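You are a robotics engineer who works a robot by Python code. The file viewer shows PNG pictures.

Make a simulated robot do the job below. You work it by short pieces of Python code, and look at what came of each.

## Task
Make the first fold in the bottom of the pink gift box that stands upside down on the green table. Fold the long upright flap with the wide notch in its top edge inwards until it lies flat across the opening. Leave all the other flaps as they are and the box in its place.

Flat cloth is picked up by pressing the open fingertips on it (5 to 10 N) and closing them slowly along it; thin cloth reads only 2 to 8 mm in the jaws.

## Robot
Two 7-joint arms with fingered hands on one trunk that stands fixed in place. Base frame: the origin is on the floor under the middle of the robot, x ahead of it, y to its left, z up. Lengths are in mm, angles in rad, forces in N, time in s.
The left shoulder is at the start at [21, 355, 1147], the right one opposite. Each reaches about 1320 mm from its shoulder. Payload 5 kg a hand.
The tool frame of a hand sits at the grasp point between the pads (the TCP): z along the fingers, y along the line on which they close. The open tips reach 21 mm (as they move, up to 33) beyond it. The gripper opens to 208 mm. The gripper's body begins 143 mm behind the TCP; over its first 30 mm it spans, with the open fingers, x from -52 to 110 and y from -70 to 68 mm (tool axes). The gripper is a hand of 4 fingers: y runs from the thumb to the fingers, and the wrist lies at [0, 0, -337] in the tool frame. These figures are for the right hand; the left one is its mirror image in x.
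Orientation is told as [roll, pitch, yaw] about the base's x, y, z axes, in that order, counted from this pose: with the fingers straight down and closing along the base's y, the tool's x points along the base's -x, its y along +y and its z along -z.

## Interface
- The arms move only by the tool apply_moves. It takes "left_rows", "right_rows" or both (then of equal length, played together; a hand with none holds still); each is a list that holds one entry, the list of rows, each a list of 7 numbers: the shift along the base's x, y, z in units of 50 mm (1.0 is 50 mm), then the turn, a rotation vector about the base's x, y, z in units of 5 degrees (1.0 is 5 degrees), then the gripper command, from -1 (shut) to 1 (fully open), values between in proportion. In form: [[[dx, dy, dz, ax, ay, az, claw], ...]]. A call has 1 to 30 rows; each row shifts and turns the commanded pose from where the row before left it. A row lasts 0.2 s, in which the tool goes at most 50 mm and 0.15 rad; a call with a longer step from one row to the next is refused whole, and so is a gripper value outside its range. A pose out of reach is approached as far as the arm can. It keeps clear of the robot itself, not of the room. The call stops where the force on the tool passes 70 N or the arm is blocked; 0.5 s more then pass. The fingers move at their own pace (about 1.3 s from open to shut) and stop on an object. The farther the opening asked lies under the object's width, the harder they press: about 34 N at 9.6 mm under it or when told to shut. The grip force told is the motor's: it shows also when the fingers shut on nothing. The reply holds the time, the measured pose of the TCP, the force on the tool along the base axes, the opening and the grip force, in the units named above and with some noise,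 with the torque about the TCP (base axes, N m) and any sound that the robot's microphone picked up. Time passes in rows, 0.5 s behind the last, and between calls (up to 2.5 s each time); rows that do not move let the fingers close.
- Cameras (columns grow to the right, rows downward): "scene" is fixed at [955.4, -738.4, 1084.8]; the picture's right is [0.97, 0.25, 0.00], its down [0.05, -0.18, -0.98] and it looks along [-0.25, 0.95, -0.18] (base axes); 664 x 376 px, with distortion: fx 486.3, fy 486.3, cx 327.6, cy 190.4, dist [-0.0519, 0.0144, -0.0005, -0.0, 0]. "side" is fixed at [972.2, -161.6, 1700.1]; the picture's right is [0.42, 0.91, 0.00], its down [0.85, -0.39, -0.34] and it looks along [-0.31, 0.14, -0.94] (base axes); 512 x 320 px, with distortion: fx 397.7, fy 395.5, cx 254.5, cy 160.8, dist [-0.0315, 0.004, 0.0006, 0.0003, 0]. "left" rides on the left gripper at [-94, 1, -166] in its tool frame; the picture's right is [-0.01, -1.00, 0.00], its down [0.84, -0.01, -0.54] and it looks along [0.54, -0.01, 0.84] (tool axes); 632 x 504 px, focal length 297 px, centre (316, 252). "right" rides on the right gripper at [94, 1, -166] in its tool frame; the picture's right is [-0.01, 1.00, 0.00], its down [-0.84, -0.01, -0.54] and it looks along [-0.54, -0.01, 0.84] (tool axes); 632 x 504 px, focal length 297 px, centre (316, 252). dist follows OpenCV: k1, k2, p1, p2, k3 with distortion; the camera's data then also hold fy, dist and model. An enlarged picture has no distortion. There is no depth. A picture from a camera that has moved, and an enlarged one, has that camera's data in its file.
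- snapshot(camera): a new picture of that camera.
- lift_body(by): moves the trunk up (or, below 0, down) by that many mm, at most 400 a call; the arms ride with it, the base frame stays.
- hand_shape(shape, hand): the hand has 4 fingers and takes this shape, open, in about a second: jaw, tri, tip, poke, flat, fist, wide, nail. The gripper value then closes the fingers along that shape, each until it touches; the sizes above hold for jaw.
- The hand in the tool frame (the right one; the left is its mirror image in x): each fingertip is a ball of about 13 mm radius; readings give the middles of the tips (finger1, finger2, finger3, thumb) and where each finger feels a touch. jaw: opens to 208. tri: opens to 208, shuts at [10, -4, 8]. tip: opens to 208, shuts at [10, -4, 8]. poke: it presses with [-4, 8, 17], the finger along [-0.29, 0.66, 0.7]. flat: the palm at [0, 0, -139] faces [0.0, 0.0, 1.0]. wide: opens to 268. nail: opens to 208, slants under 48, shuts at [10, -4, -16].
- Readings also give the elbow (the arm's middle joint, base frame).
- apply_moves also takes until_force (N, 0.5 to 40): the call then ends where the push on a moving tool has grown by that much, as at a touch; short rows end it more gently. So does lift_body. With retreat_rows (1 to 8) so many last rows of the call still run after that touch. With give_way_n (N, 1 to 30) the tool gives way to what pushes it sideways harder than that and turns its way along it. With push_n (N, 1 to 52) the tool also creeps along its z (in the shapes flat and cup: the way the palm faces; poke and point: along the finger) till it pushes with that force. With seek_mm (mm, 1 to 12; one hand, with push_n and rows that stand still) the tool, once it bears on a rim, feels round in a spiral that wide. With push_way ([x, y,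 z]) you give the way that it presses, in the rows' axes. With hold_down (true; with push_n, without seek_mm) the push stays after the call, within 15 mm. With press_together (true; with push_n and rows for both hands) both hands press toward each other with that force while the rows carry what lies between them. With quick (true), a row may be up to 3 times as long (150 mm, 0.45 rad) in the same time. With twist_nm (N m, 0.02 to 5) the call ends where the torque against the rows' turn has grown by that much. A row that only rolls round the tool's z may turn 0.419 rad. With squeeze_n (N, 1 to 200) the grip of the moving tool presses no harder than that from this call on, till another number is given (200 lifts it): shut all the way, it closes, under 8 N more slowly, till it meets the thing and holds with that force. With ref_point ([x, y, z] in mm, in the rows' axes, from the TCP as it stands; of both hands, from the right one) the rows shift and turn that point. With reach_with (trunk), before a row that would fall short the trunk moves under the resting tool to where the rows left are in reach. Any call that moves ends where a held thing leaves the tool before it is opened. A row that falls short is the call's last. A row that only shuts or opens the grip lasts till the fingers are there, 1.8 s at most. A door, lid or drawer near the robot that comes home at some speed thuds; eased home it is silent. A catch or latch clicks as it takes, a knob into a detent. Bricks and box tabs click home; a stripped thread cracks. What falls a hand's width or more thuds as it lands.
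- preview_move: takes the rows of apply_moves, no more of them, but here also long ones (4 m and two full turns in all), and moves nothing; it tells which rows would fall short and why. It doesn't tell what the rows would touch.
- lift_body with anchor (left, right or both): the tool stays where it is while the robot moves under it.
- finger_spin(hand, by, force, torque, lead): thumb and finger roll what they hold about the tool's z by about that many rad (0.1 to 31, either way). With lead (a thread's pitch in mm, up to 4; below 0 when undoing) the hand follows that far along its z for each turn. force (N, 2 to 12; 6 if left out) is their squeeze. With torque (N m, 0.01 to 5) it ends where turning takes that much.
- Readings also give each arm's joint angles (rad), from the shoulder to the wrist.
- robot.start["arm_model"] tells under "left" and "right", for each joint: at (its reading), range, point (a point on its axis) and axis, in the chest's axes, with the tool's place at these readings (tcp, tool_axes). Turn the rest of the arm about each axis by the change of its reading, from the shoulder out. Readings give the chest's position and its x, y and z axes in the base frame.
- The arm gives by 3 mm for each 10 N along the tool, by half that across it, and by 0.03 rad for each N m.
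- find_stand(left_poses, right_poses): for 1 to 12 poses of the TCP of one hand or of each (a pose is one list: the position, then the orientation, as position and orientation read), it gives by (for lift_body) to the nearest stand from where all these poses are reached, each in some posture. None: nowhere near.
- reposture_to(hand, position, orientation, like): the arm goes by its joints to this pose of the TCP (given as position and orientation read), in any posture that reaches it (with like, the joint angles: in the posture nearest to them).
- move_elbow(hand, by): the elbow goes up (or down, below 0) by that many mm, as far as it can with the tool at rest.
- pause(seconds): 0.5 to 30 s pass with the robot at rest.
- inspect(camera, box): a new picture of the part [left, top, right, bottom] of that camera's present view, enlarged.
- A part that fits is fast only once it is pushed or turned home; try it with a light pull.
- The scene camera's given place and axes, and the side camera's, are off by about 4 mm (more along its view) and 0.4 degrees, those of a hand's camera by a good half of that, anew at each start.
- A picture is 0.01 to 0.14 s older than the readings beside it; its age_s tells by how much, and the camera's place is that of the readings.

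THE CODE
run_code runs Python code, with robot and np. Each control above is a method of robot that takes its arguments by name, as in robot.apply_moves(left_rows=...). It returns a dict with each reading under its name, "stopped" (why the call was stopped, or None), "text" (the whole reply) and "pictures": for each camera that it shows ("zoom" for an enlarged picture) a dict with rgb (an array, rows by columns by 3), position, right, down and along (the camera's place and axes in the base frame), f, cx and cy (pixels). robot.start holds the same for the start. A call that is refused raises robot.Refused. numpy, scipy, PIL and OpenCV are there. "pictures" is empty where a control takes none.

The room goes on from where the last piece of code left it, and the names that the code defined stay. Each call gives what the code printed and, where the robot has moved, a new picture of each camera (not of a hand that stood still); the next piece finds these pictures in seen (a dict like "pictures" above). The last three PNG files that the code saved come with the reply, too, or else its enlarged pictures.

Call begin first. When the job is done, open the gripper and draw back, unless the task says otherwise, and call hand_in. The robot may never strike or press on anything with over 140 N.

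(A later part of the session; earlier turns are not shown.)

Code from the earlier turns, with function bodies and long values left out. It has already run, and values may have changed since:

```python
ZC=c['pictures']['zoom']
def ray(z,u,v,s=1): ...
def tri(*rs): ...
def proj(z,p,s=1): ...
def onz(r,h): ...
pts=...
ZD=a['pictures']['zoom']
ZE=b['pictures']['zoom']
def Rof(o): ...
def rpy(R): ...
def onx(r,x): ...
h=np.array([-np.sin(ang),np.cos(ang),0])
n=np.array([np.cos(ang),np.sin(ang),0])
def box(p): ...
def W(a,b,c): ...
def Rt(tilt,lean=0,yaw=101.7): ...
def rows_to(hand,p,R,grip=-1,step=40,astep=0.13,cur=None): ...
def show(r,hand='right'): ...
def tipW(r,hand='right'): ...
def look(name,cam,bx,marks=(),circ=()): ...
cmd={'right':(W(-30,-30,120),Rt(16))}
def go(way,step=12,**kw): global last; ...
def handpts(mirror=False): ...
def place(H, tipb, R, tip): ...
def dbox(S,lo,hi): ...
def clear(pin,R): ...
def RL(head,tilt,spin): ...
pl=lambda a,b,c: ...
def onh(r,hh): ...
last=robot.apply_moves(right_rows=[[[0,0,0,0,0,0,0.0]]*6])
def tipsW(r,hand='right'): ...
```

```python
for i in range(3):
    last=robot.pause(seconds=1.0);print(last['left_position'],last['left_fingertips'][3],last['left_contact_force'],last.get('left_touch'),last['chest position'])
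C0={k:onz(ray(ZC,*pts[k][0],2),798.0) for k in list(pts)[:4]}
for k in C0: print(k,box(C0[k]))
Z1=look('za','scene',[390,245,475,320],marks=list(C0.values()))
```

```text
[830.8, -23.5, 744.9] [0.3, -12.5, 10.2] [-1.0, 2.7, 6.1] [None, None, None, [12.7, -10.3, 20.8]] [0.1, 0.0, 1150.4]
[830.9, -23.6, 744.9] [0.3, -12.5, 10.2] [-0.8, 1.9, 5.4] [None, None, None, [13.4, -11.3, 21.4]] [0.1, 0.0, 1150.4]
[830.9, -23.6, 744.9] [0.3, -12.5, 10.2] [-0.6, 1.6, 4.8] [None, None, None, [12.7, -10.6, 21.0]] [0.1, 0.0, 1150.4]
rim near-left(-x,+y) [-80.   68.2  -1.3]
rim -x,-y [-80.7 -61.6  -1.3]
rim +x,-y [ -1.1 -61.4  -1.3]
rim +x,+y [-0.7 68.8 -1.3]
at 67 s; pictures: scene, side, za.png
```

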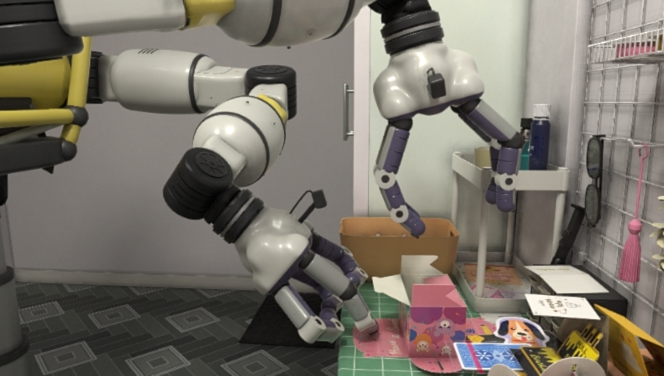

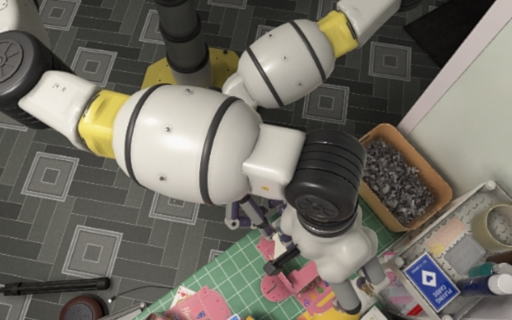

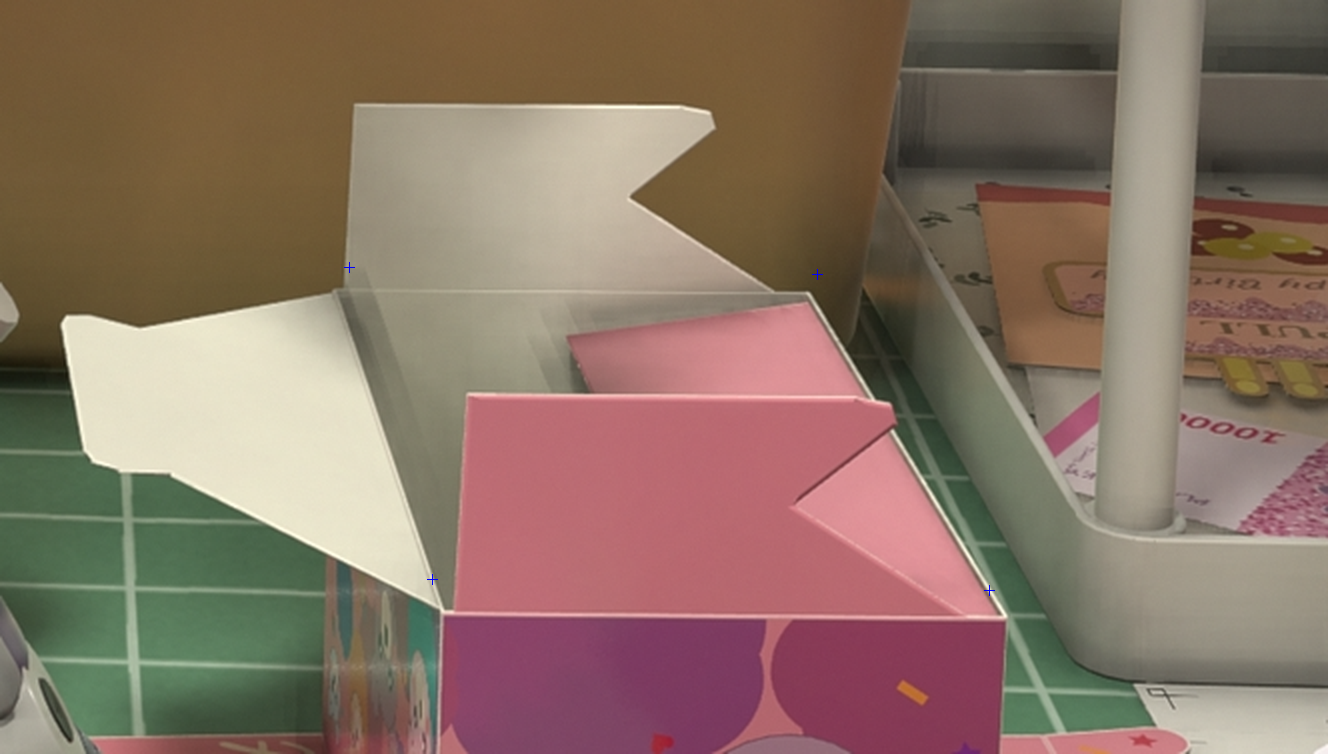

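```python
cur={'fl':(335,291),'nl':(441,611),'nr':(1005,616),'fr':(808,293)}
def boxpose(z,cur):
    Q={k:box(onz(ray(z,*v,2),798.0)) for k,v in cur.items()}
    c=np.mean(list(Q.values()),axis=0); d=(Q['fl']-Q['nl'])+(Q['fr']-Q['nr'])
    return c[:2],np.degrees(np.arctan2(-d[0],d[1]))
print('start',boxpose(ZC,{'fl':(349,267),'nl':(432,579),'nr':(989,590),'fr':(817,274)}),'now',boxpose(Z1,cur))
d=(1.5*n+5*h)/5/50
last=robot.apply_moves(left_rows=[[[float(d[0]),float(d[1]),0,0,0,0,-1]]*5+[[0,0,0,0,0,0,-1]]*3],push_n=3,push_way=[0,0,-1],hold_down=True);show(last,'left')
Z1=look('za','scene',[390,245,475,320],marks=list(C0.values()))
```

```text
start (array([-40.6,   3.5]), np.float64(-0.24555111596861237)) now (array([-42.3,  -6.8]), np.float64(1.3074291552527733))
stopped None | pos [830.0, -21.4, 744.4] ori [-0.004, -0.871, 0.208] F [0.6, -0.8, 3.0] tips [[-29.1, 17.9, -52.7], [29.2, 16.8, -53.2], [29.0, -18.0, -53.2], [-0.1, -13.7, 11.1]]
 tip in box frame [-133.6   -8.2  -61.9]
at 69 s; pictures: scene, left, side, za.png
```

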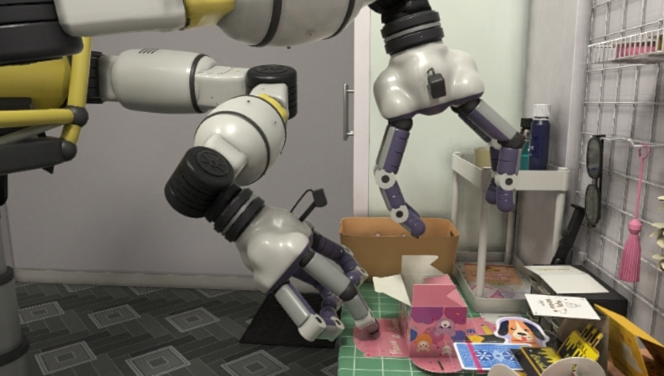

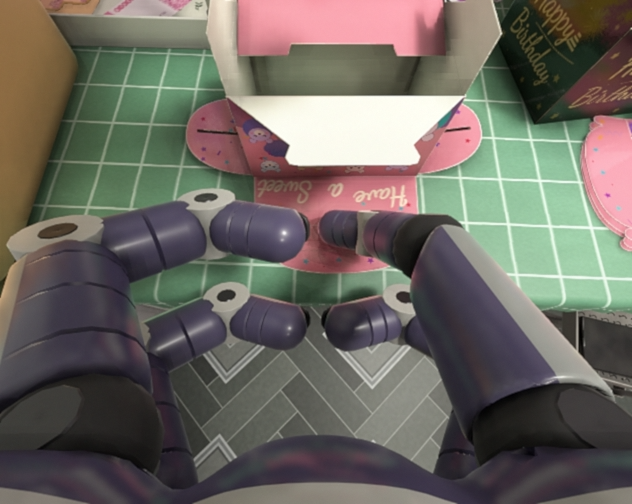

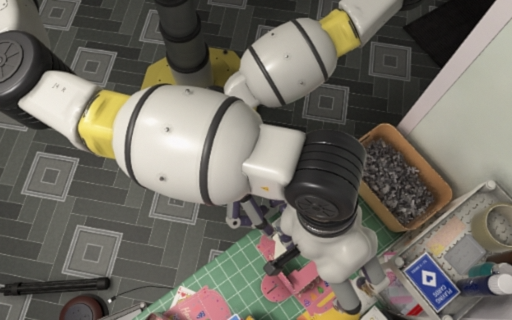

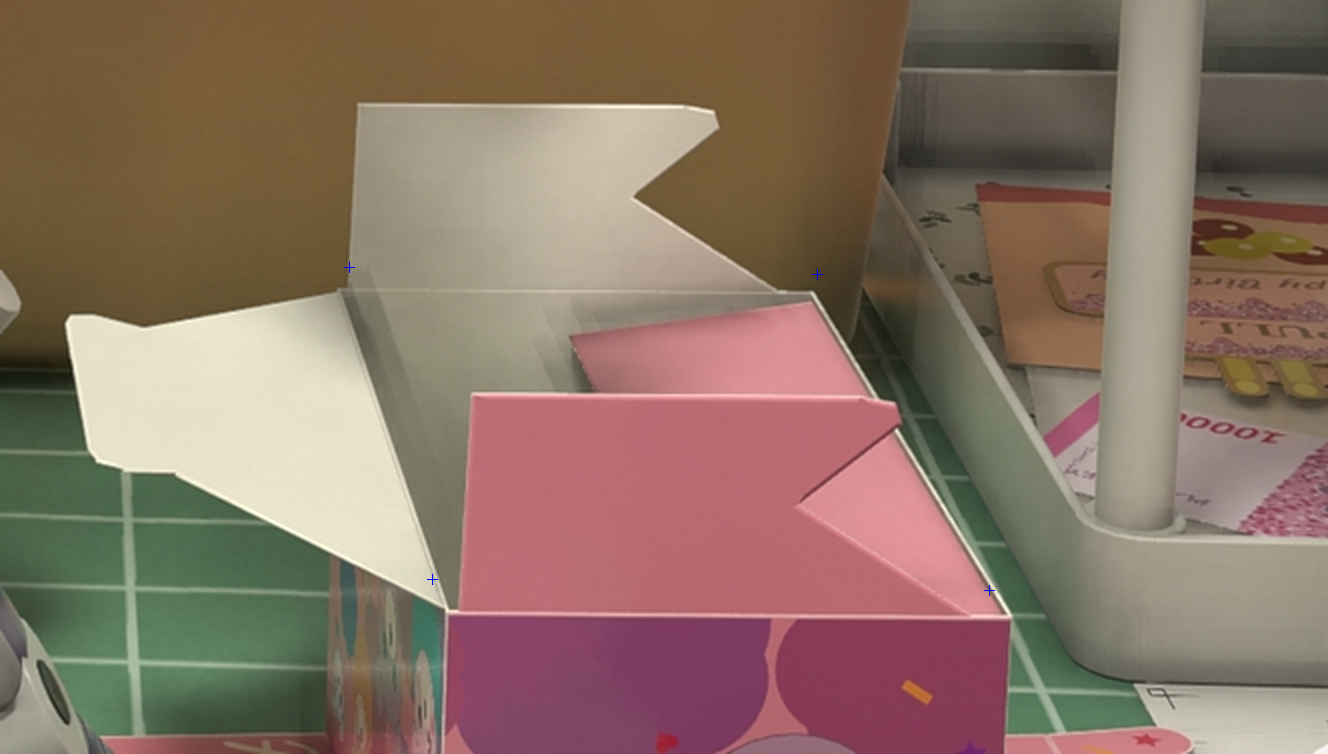

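```python
d=(0.5*n+8*h)/8/50
last=robot.apply_moves(left_rows=[[[float(d[0]),float(d[1]),0,0,0,0,-1]]*8+[[0,0,0,0,0,0,-1]]*3],push_n=2.5,push_way=[0,0,-1],hold_down=True);show(last,'left')
Z1=look('za','scene',[390,245,475,320],marks=list(C0.values()))
```

```text
stopped None | pos [831.2, -10.3, 742.9] ori [-0.002, -0.871, 0.208] F [0.2, -1.9, 2.6] tips [[-29.1, 17.9, -52.7], [29.2, 16.8, -53.2], [29.0, -18.0, -53.2], [-0.1, 0.7, 9.2]]
 tip in box frame [-131.6   16.9  -62.3]
at 72 s; pictures: scene, left, side, za.png
```

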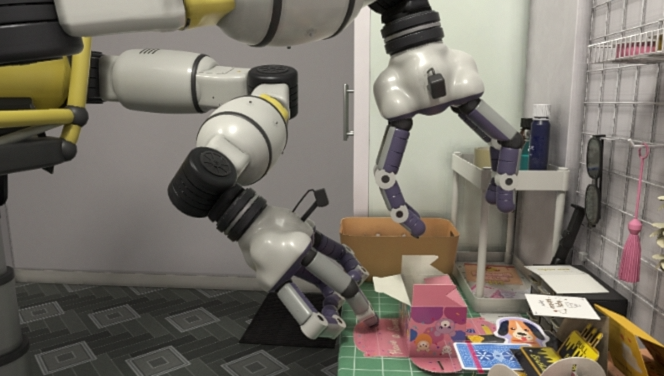

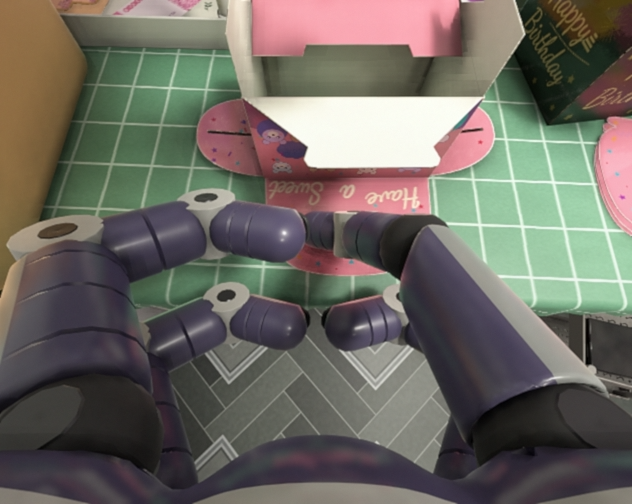

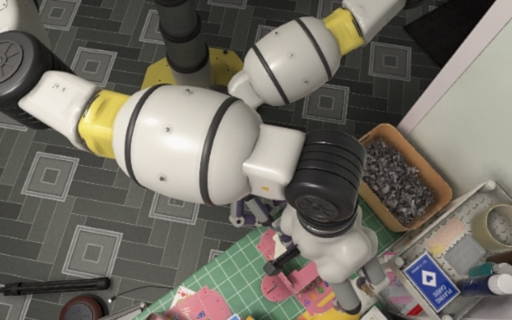

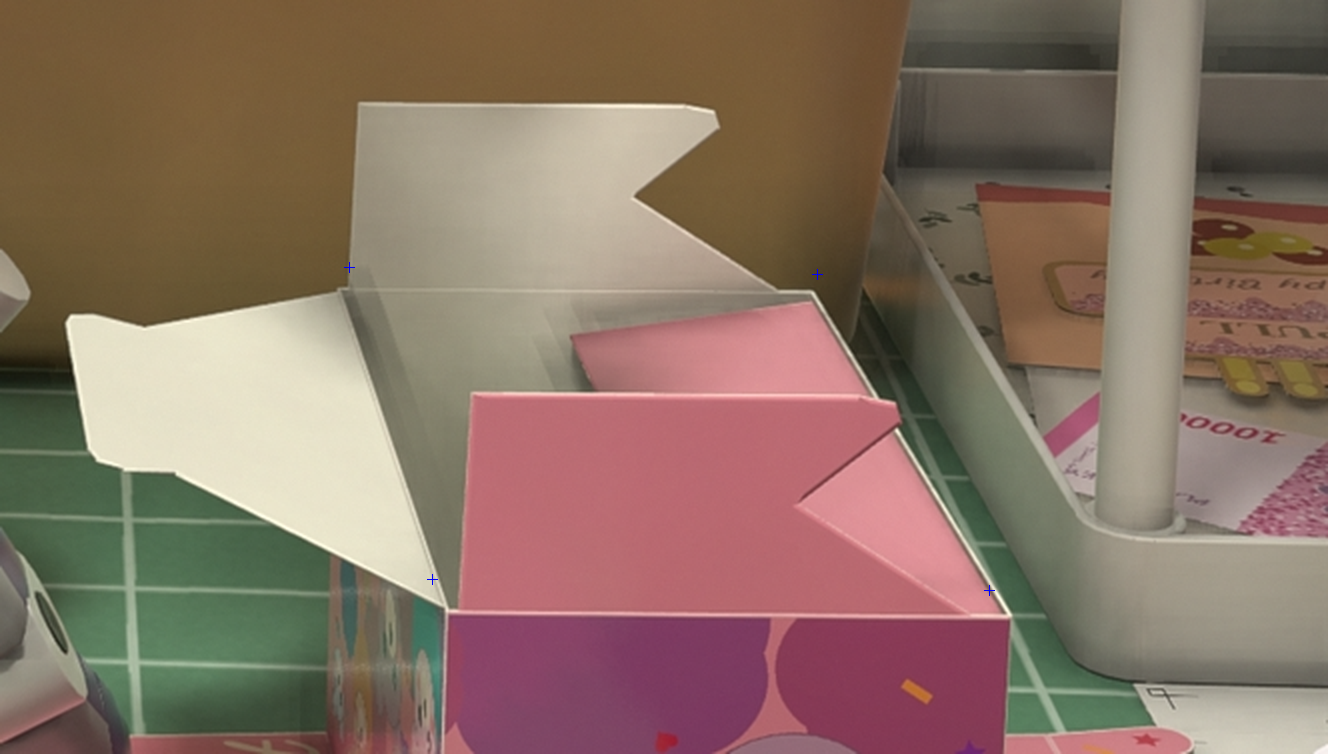

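```python
last=robot.apply_moves(right_rows=[[[0,0,0,0,0,0,1.0]]*6]);print(last['right_fingertips'],last['right_finger_gap'],last['chest position']);show(last,'left')
Z1=look('za','scene',[340,90,664,340],circ=tipsW(last))
Z2=look('zb','right',[0,20,320,330])
```

```text
[[29.5, 115.9, 8.1], [-29.2, 115.6, 8.5], [-28.1, -117.0, 7.7], [29.2, -116.1, 8.6]] 207.6 [0.4, -0.1, 1150.4]
stopped None | pos [831.3, -10.5, 742.5] ori [0.001, -0.872, 0.207] F [-0.2, -0.9, 2.5] tips [[-29.1, 17.9, -52.7], [29.2, 16.8, -53.2], [29.0, -18.0, -53.2], [0.8, -0.1, 7.3]]
 tip in box frame [-133.6   15.9  -62.1]
at 74 s; pictures: scene, right, side, za.png, zb.png
```

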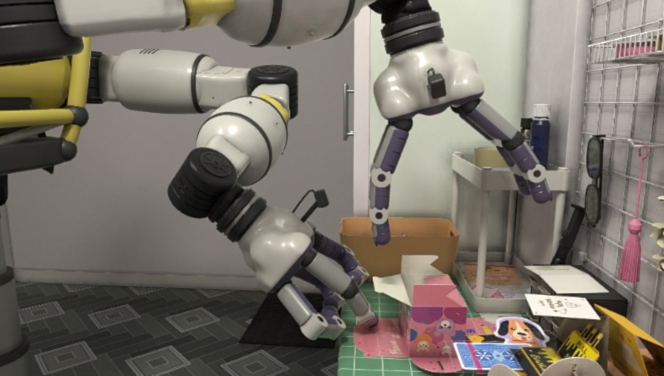

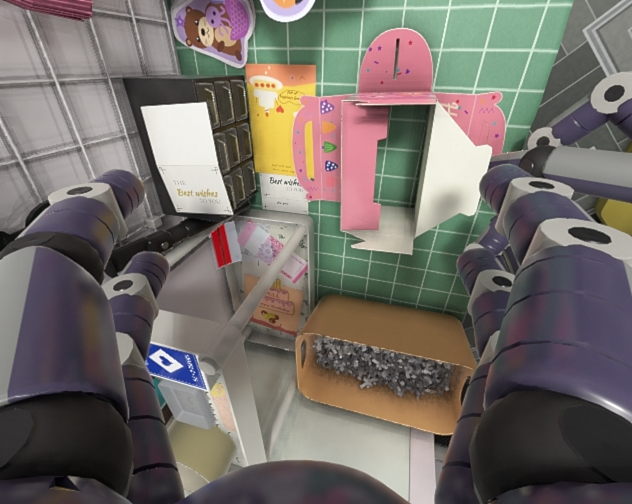

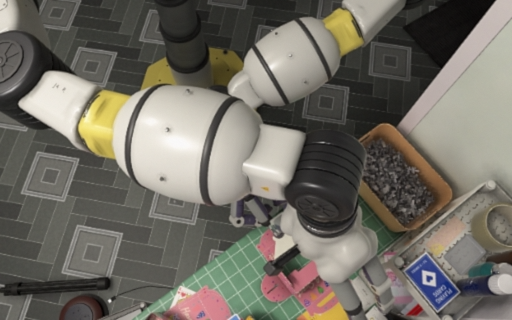

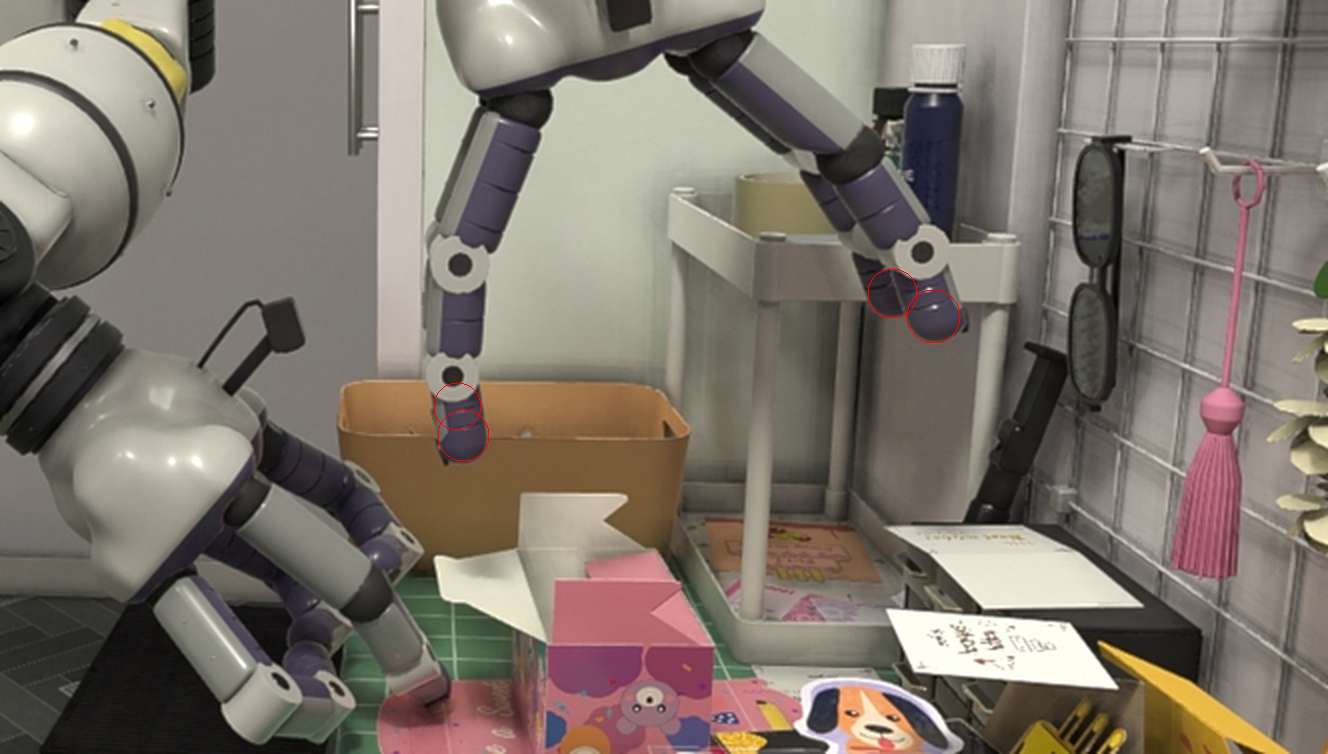

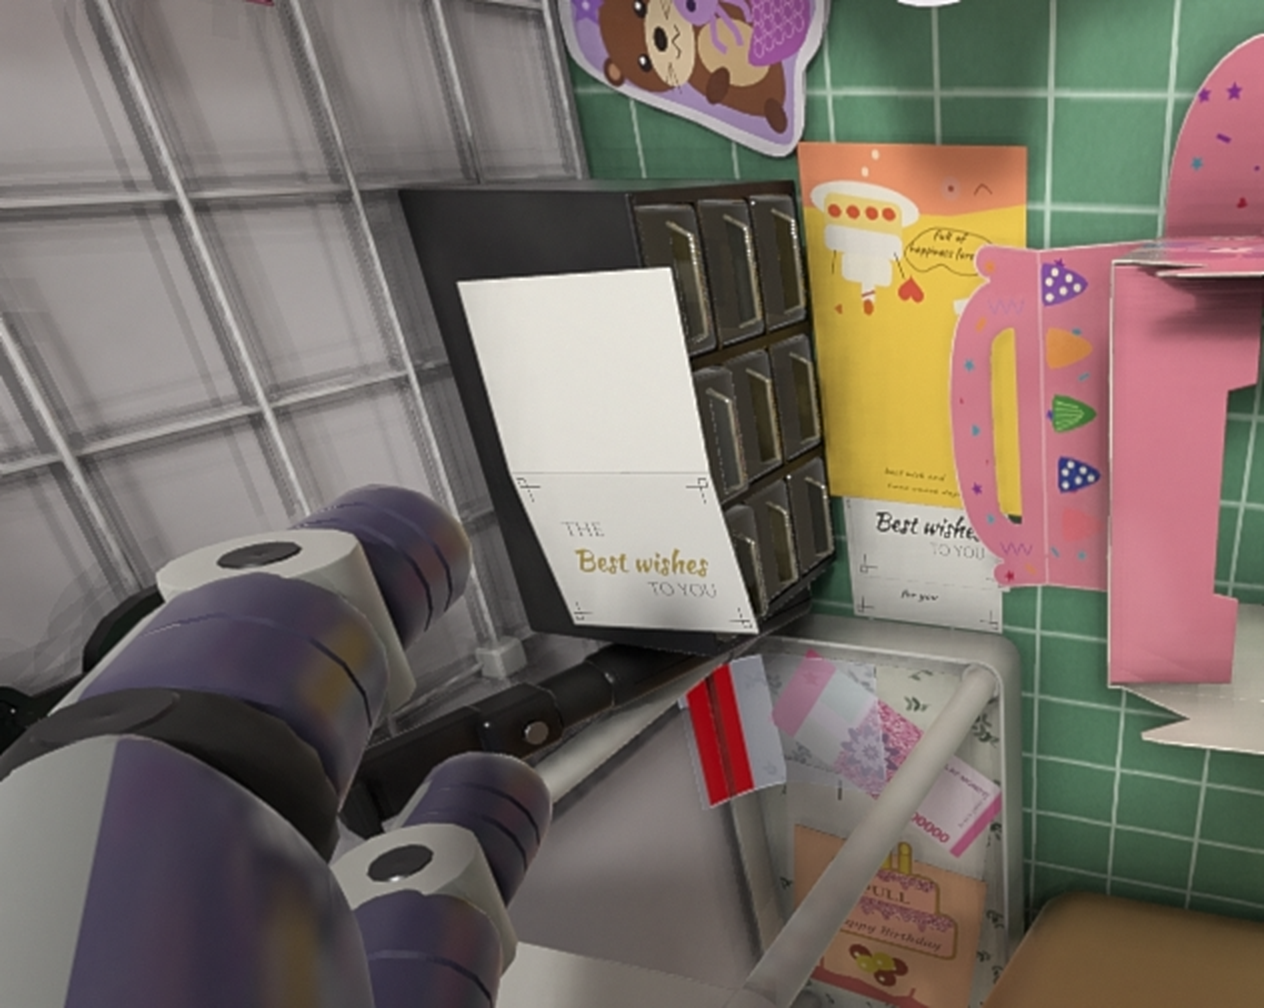

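```python
for k,a,b in (('card near-left',(981,607),(671,267)),('card near-right',(1143,606),(458,283)),('card far-left',(886,526),(757,632)),('card far-right',(1028,526),(577,626)),('drawer back corner',(1201,630),(400,191)),('stick top',(1045,348),(360,815)),('tassel bottom',(1203,575),(240,-30)),('rim +x+y',(655,551),(1110,685)),('rim +x-y',(713,646),(1114,261))):
    p,e=tri(ray(Z1,*a,2),ray(Z2,*b,2));print(k,box(p),e)
pr=robot.start['pictures']['right']
print(list(seen['right'].keys()))
# sunglasses along the scene ray
for uv in ((1095,400),(1075,340),(1100,150)):
    o,d=ray(Z1,*uv,2)
    print(uv,[box(o+d*s).round() for s in (750,800,850,900)])
print(tri(ray(Z1,1095,400,2),ray(Z2,110,630,2)),box(tri(ray(Z1,1095,400,2),ray(Z2,110,630,2))[0]))
print(box(tri(ray(ZD,1043,208,2),ray(ZE,750,632,2))[0]))
```

```text
card near-left [124.2 -70.6  21.5] [1.8, 1.8]
card near-right [200.8 -65.2  21.4] [1.4, 1.4]
card far-left [118.8  43.4  20.8] [1.1, 1.1]
card far-right [197.4  50.7  19.2] [0.0, 0.0]
drawer back corner [213.8 -89.6  20.1] [1.0, 1.0]
stick top [207.3  71.4 115.9] [0.5, 0.5]
tassel bottom [ 187.7 -134.4   66.1] [4.7, 4.7]
rim +x+y [-2.3 60.8 -2.9] [1.3, 1.3]
rim +x-y [  0.3 -71.5  -1.2] [1.5, 1.5]
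['position', 'right', 'down', 'along', 'f', 'cx', 'cy', 'age_s', 'rgb']
(1095, 400) [array([166., -69., 121.]), array([188., -26., 111.]), array([210.,  18., 100.]), array([232.,  62.,  89.])]
(1075, 340) [array([159., -60., 147.]), array([180., -15., 138.]), array([202.,  29., 129.]), array([223.,  73., 120.])]
(1100, 150) [array([166., -51., 234.]), array([188.,  -6., 231.]), array([210.,  39., 227.]), array([232.,  84., 224.])]
(array([1177. ,   43.8,  923.1]), [22.2, 22.2]) [210.9  -1.  123.8]
[184.6  89.2 174.2]
at 74 s; pictures: none, as the robot has not moved
```

```python
Rh=Rof([-0.27,0.004,1.776]);ph=np.array([946.2,-33.7,919.4])
zc={'position':ph+Rh@np.array([94,1,-166.]),'right':Rh@np.array([-0.01,1,0]),'down':Rh@np.array([-0.84,-0.01,-0.54]),'along':Rh@np.array([-0.54,-0.01,0.84]),'f':297,'cx':316,'cy':252}
p,e=tri(ray(zc,88,238),ray(Z1,1093,402,2));print('sunglasses bottom',box(p),e)
G=0.78
REF=np.array([0,105.5,8.])
def go2(way,step=6,**kw):
    global last
    rows=[];cur=cmd['right']
    for (a,b,c,t) in way:
        R=Rt(t,0,102.8);p=W(a,b,c)-R@REF
        rows+=rows_to('right',p,R,grip=G,cur=cur,step=step,astep=0.03);cur=(p,R)
    rows+=[[0,0,0,0,0,0,G]]
    last=robot.apply_moves(right_rows=[rows],**kw)
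    cmd['right']=cur if last['stopped'] is None else (np.array(last['right_position']),Rof(last['right_orientation']))
    print(last['stopped'],'F',last['right_contact_force'],last.get('right_touch'),'chest',last['chest position'][2]);print([box(t) for t in tipsW(last)])
    print('left',box(tipW(last,'left')),last['left_contact_force'],last['left_fingertips'][3])
go2([(-100,-5,70,19),(-72,-5,35,21)],step=5)
Z1=look('za','scene',[350,150,640,340],circ=tipsW(last))
```

```text
sunglasses bottom [209.3  19.4  97.7] [0.5, 0.5]
None F [-0.4, 0.5, 0.2] None chest 1150.4
[array([-69.3, -34.8,  33.4]), array([-70.1,  23.6,  34.1]), array([126. ,  26.5, 107.7]), array([126. , -30.5, 108.5])]
left [-132.    16.4  -61.4] [0.2, 0.1, 1.3] [-0.2, 0.4, 8.1]
at 78 s; pictures: scene, right, side, za.png
```

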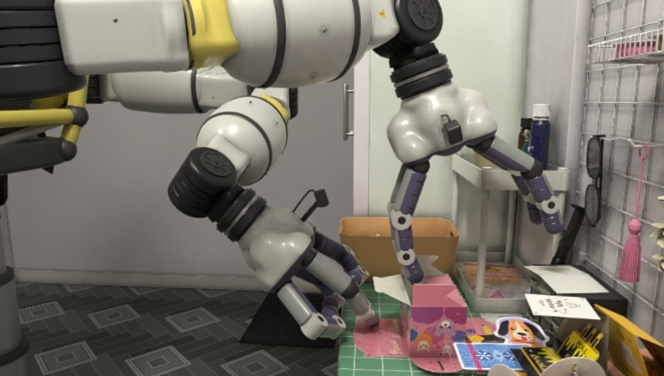

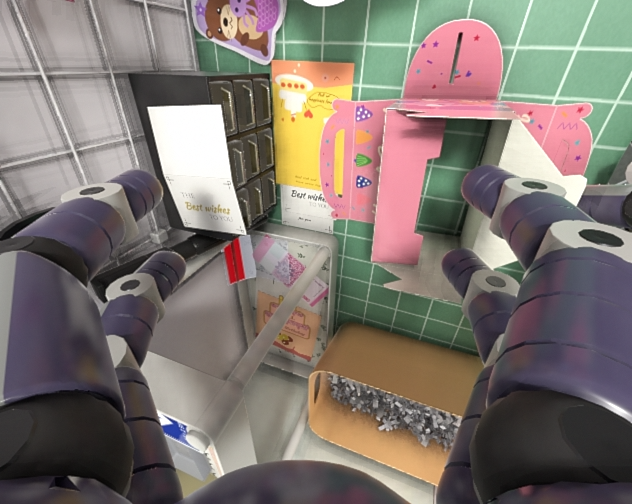

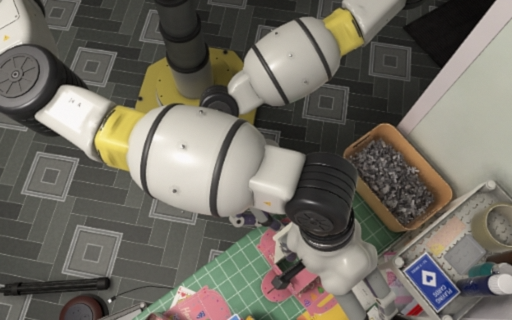

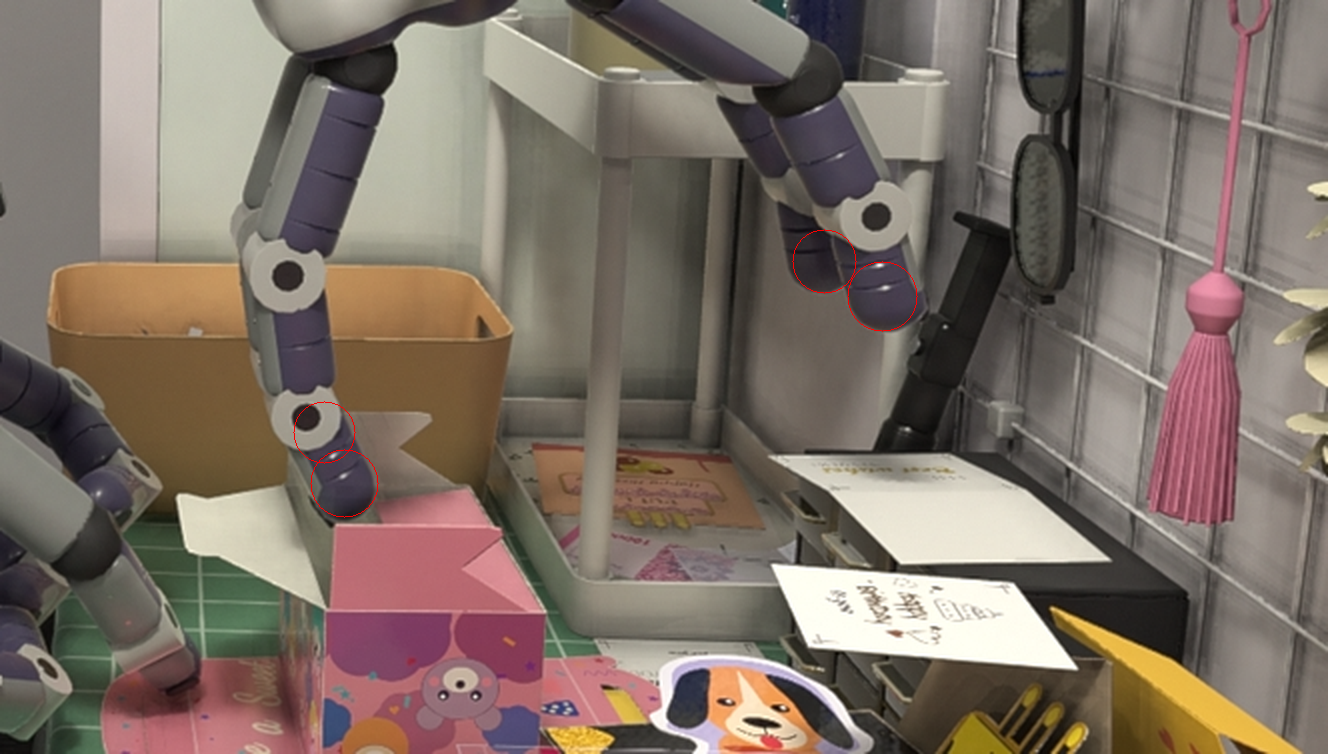

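```python
go2([(-62,-5,8,21),(-60,-5,-7,21)],step=2,until_force=3)
Z1=look('za','scene',[375,235,485,330],circ=tipsW(last)[:2])
Z2=look('zb','right',[370,90,600,330],circ=tipsW(last)[:2])
```

```text
None F [0.1, -0.3, -0.9] None chest 1150.4
[array([-56.9, -35.8, -10. ]), array([-57.7,  22.6,  -9.3]), array([138.2,  25.5,  64.8]), array([138.2, -31.5,  65.5])]
left [-133.9   14.5  -60.9] [0.8, 0.0, 2.1] [-0.2, -0.9, 7.8]
at 83 s; pictures: scene, right, side, za.png, zb.png
```

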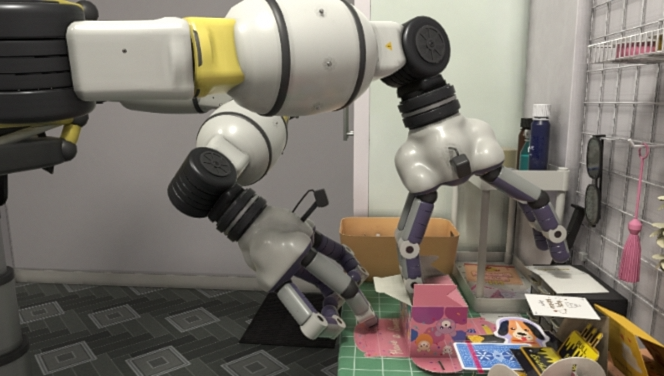

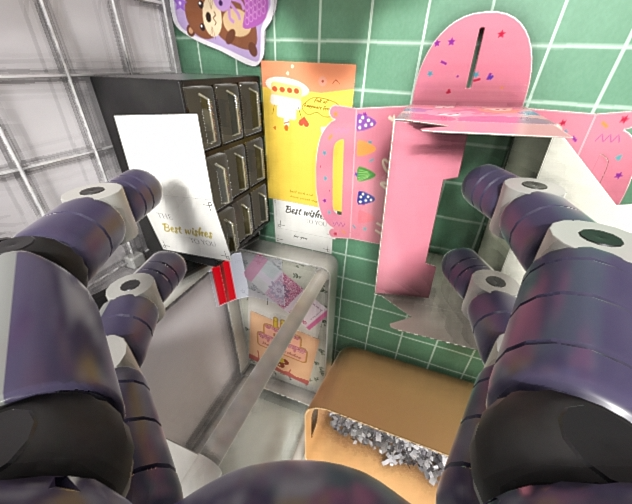

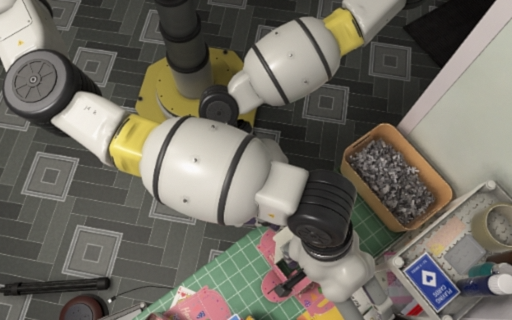

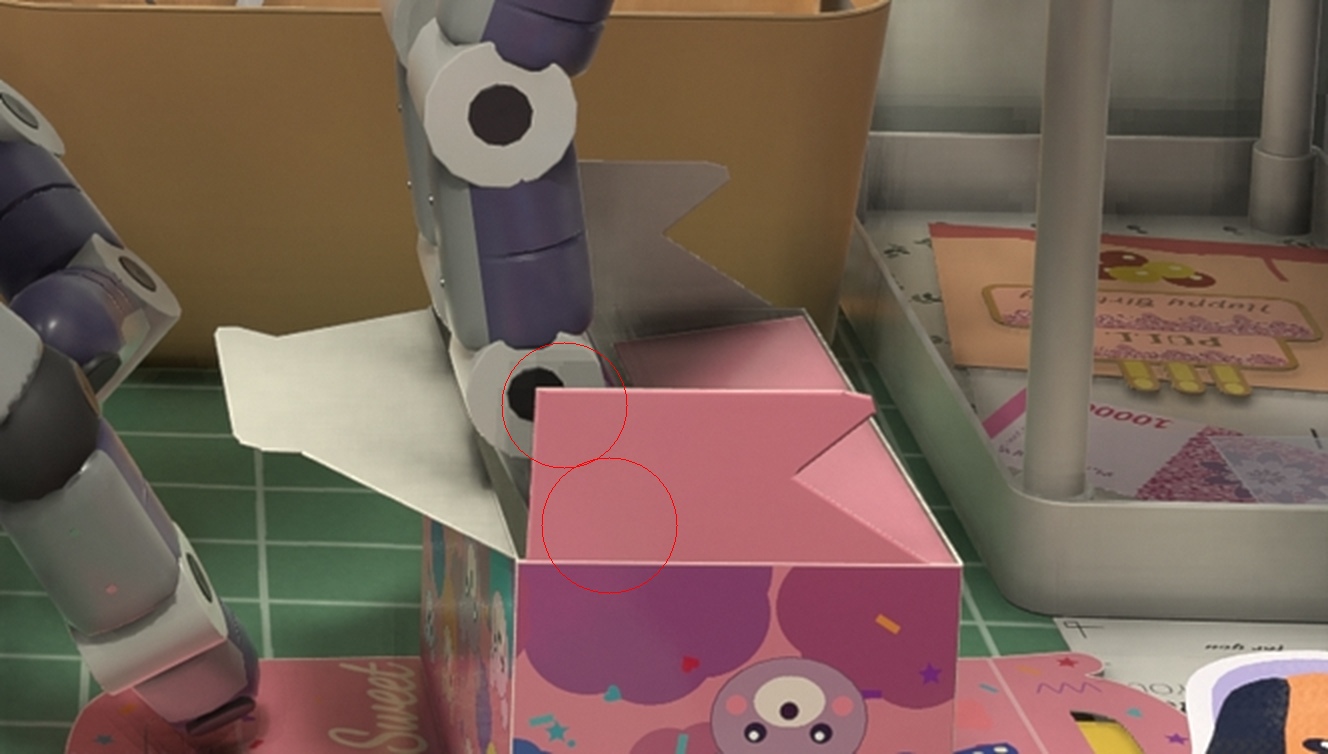

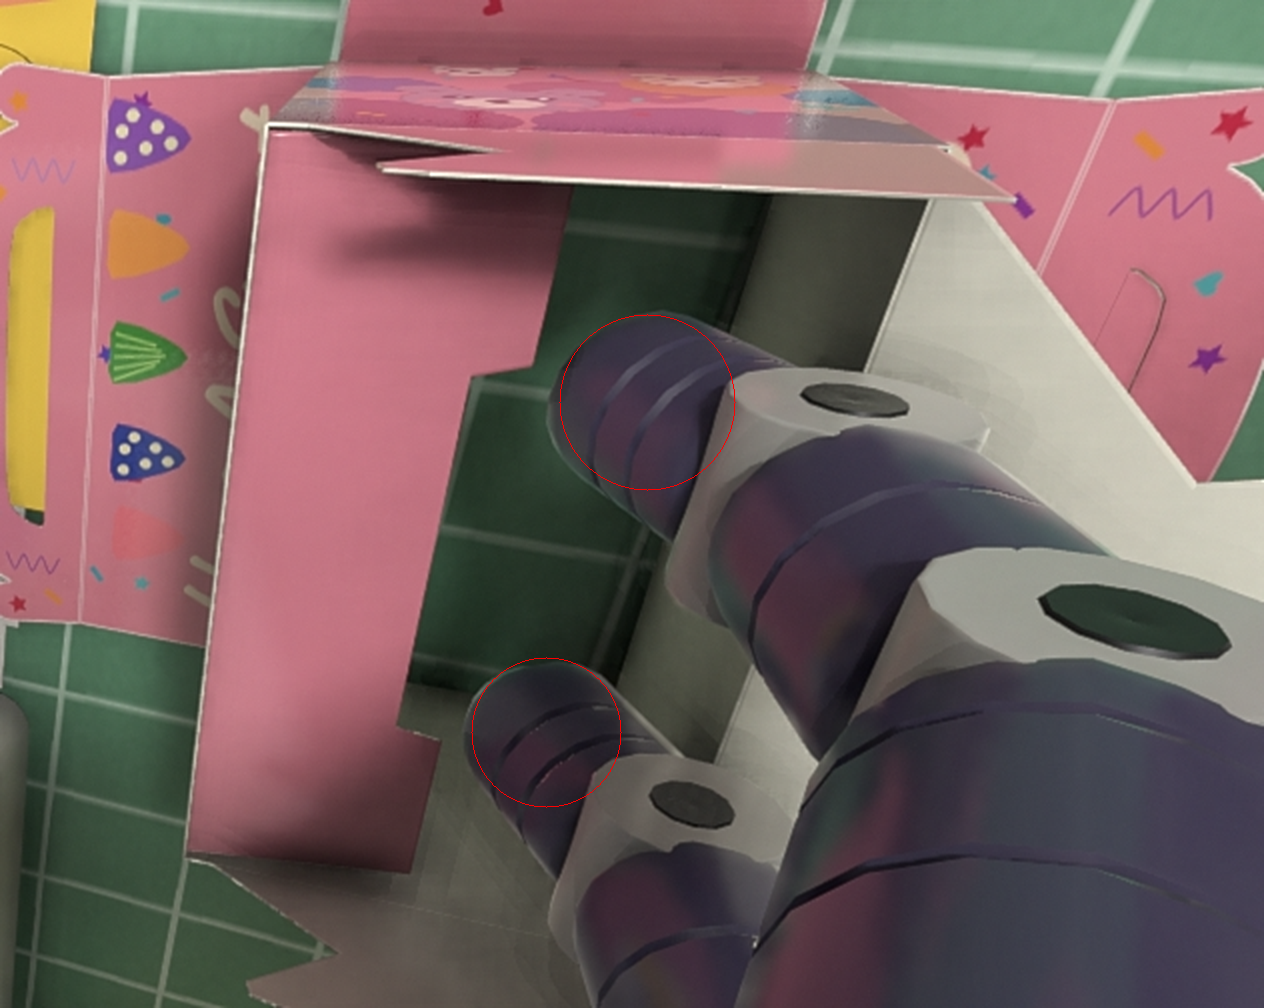

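```python
go2([(-56.5,-5,-10,21),(-54,-5,-5,21)],step=0.8)
Z1=look('za','scene',[395,250,470,310])
Z2=look('zb','right',[370,90,600,330])
```

```text
None F [-0.4, -0.2, 0.9] None chest 1150.5
[array([-50.1, -35. ,  -6.7]), array([-51.7,  23.1,  -7.2]), array([145.1,  26.4,  68.1]), array([145. , -30.6,  68.8])]
left [-132.1   17.2  -60.5] [-1.8, -0.2, 3.6] [-1.6, 0.9, 7.3]
at 86 s; pictures: scene, right, side, za.png, zb.png
```

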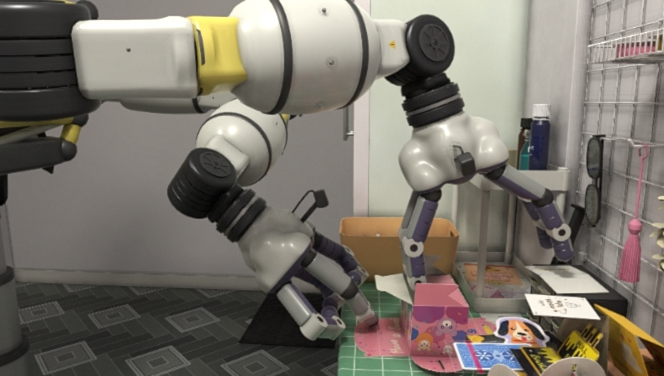

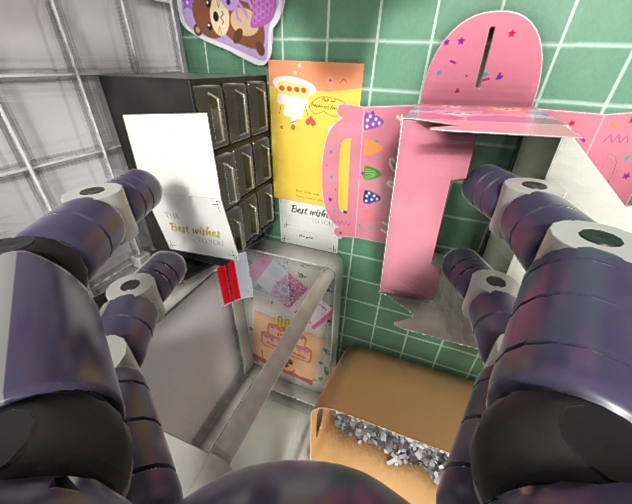

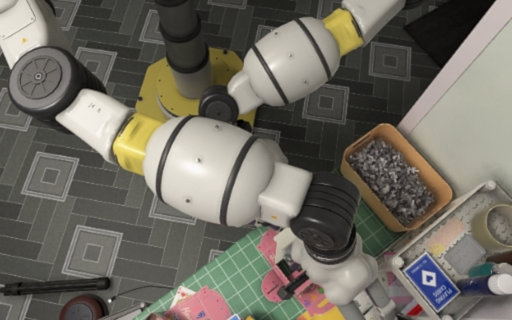

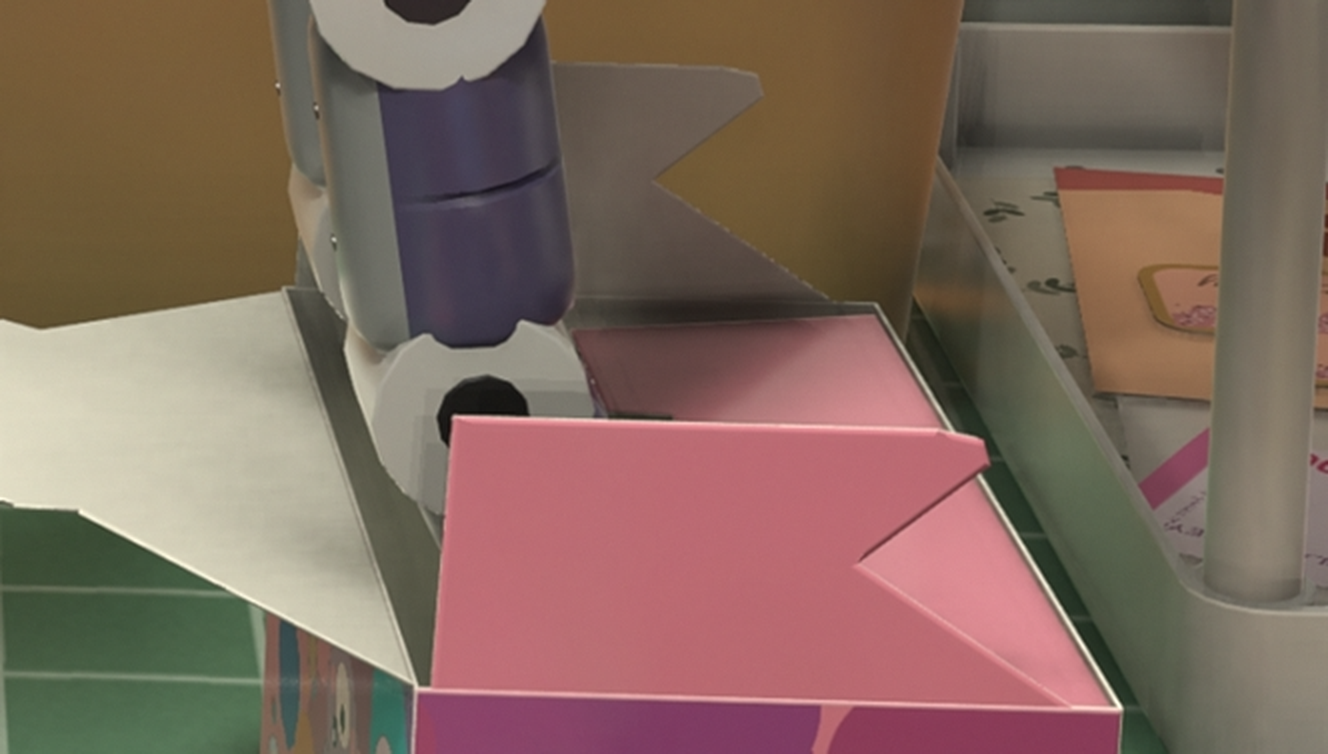

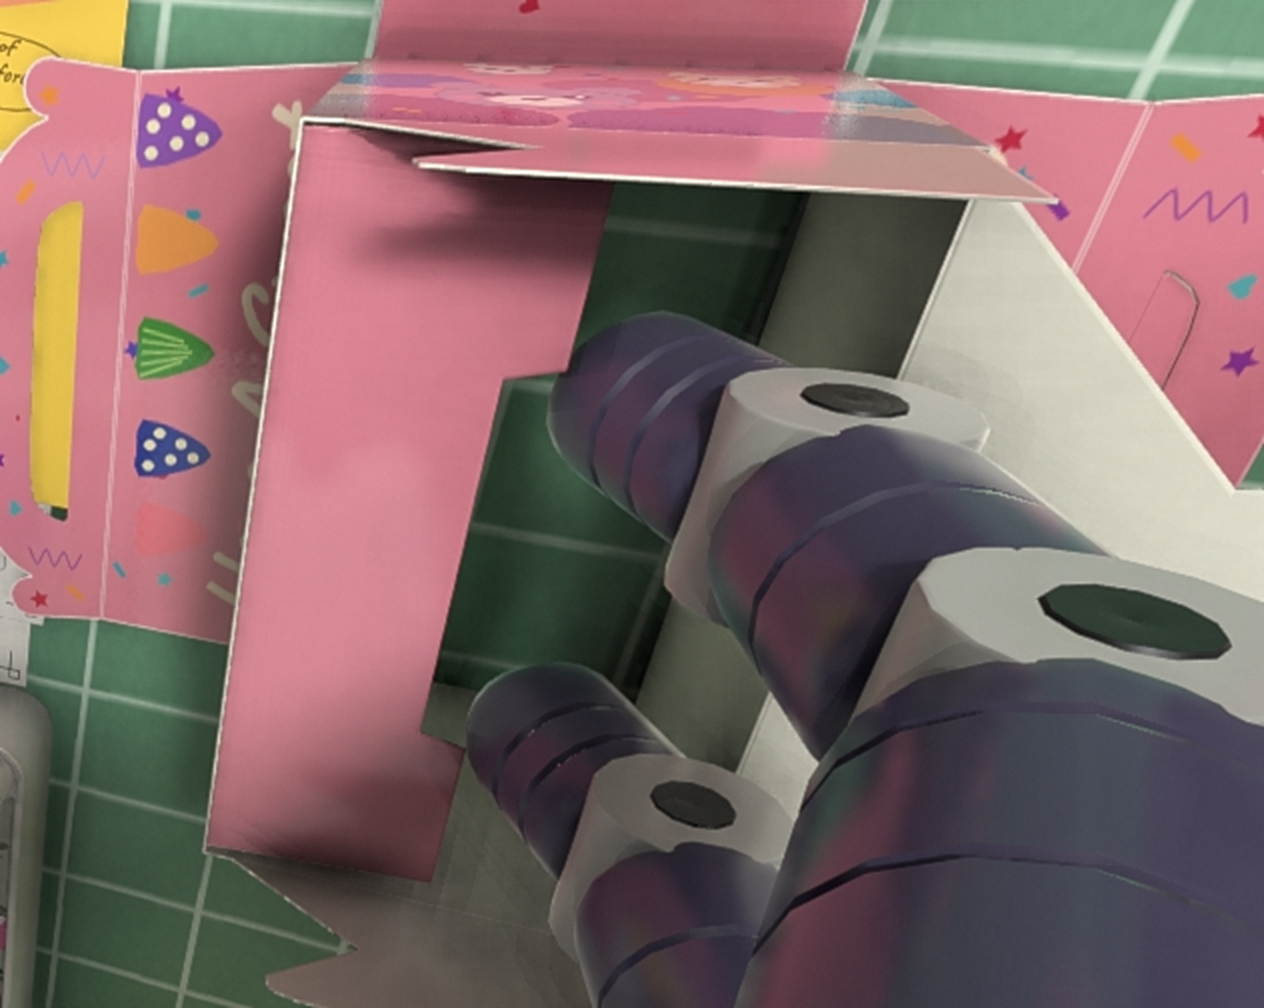

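```python
go2([(-53.7,-5,-1.5,21)],step=0.6)
Z1=look('za','scene',[395,250,470,310])
```

```text
None F [0.3, 0.3, 0.0] None chest 1150.4
[array([-50.7, -33.9,  -3.6]), array([-52.3,  24.2,  -4.1]), array([144.6,  27.5,  70.7]), array([144.6, -29.5,  71.5])]
left [-133.    16.   -62.6] [0.2, 0.0, 1.8] [0.3, 0.0, 8.9]
at 88 s; pictures: scene, right, side, za.png
```

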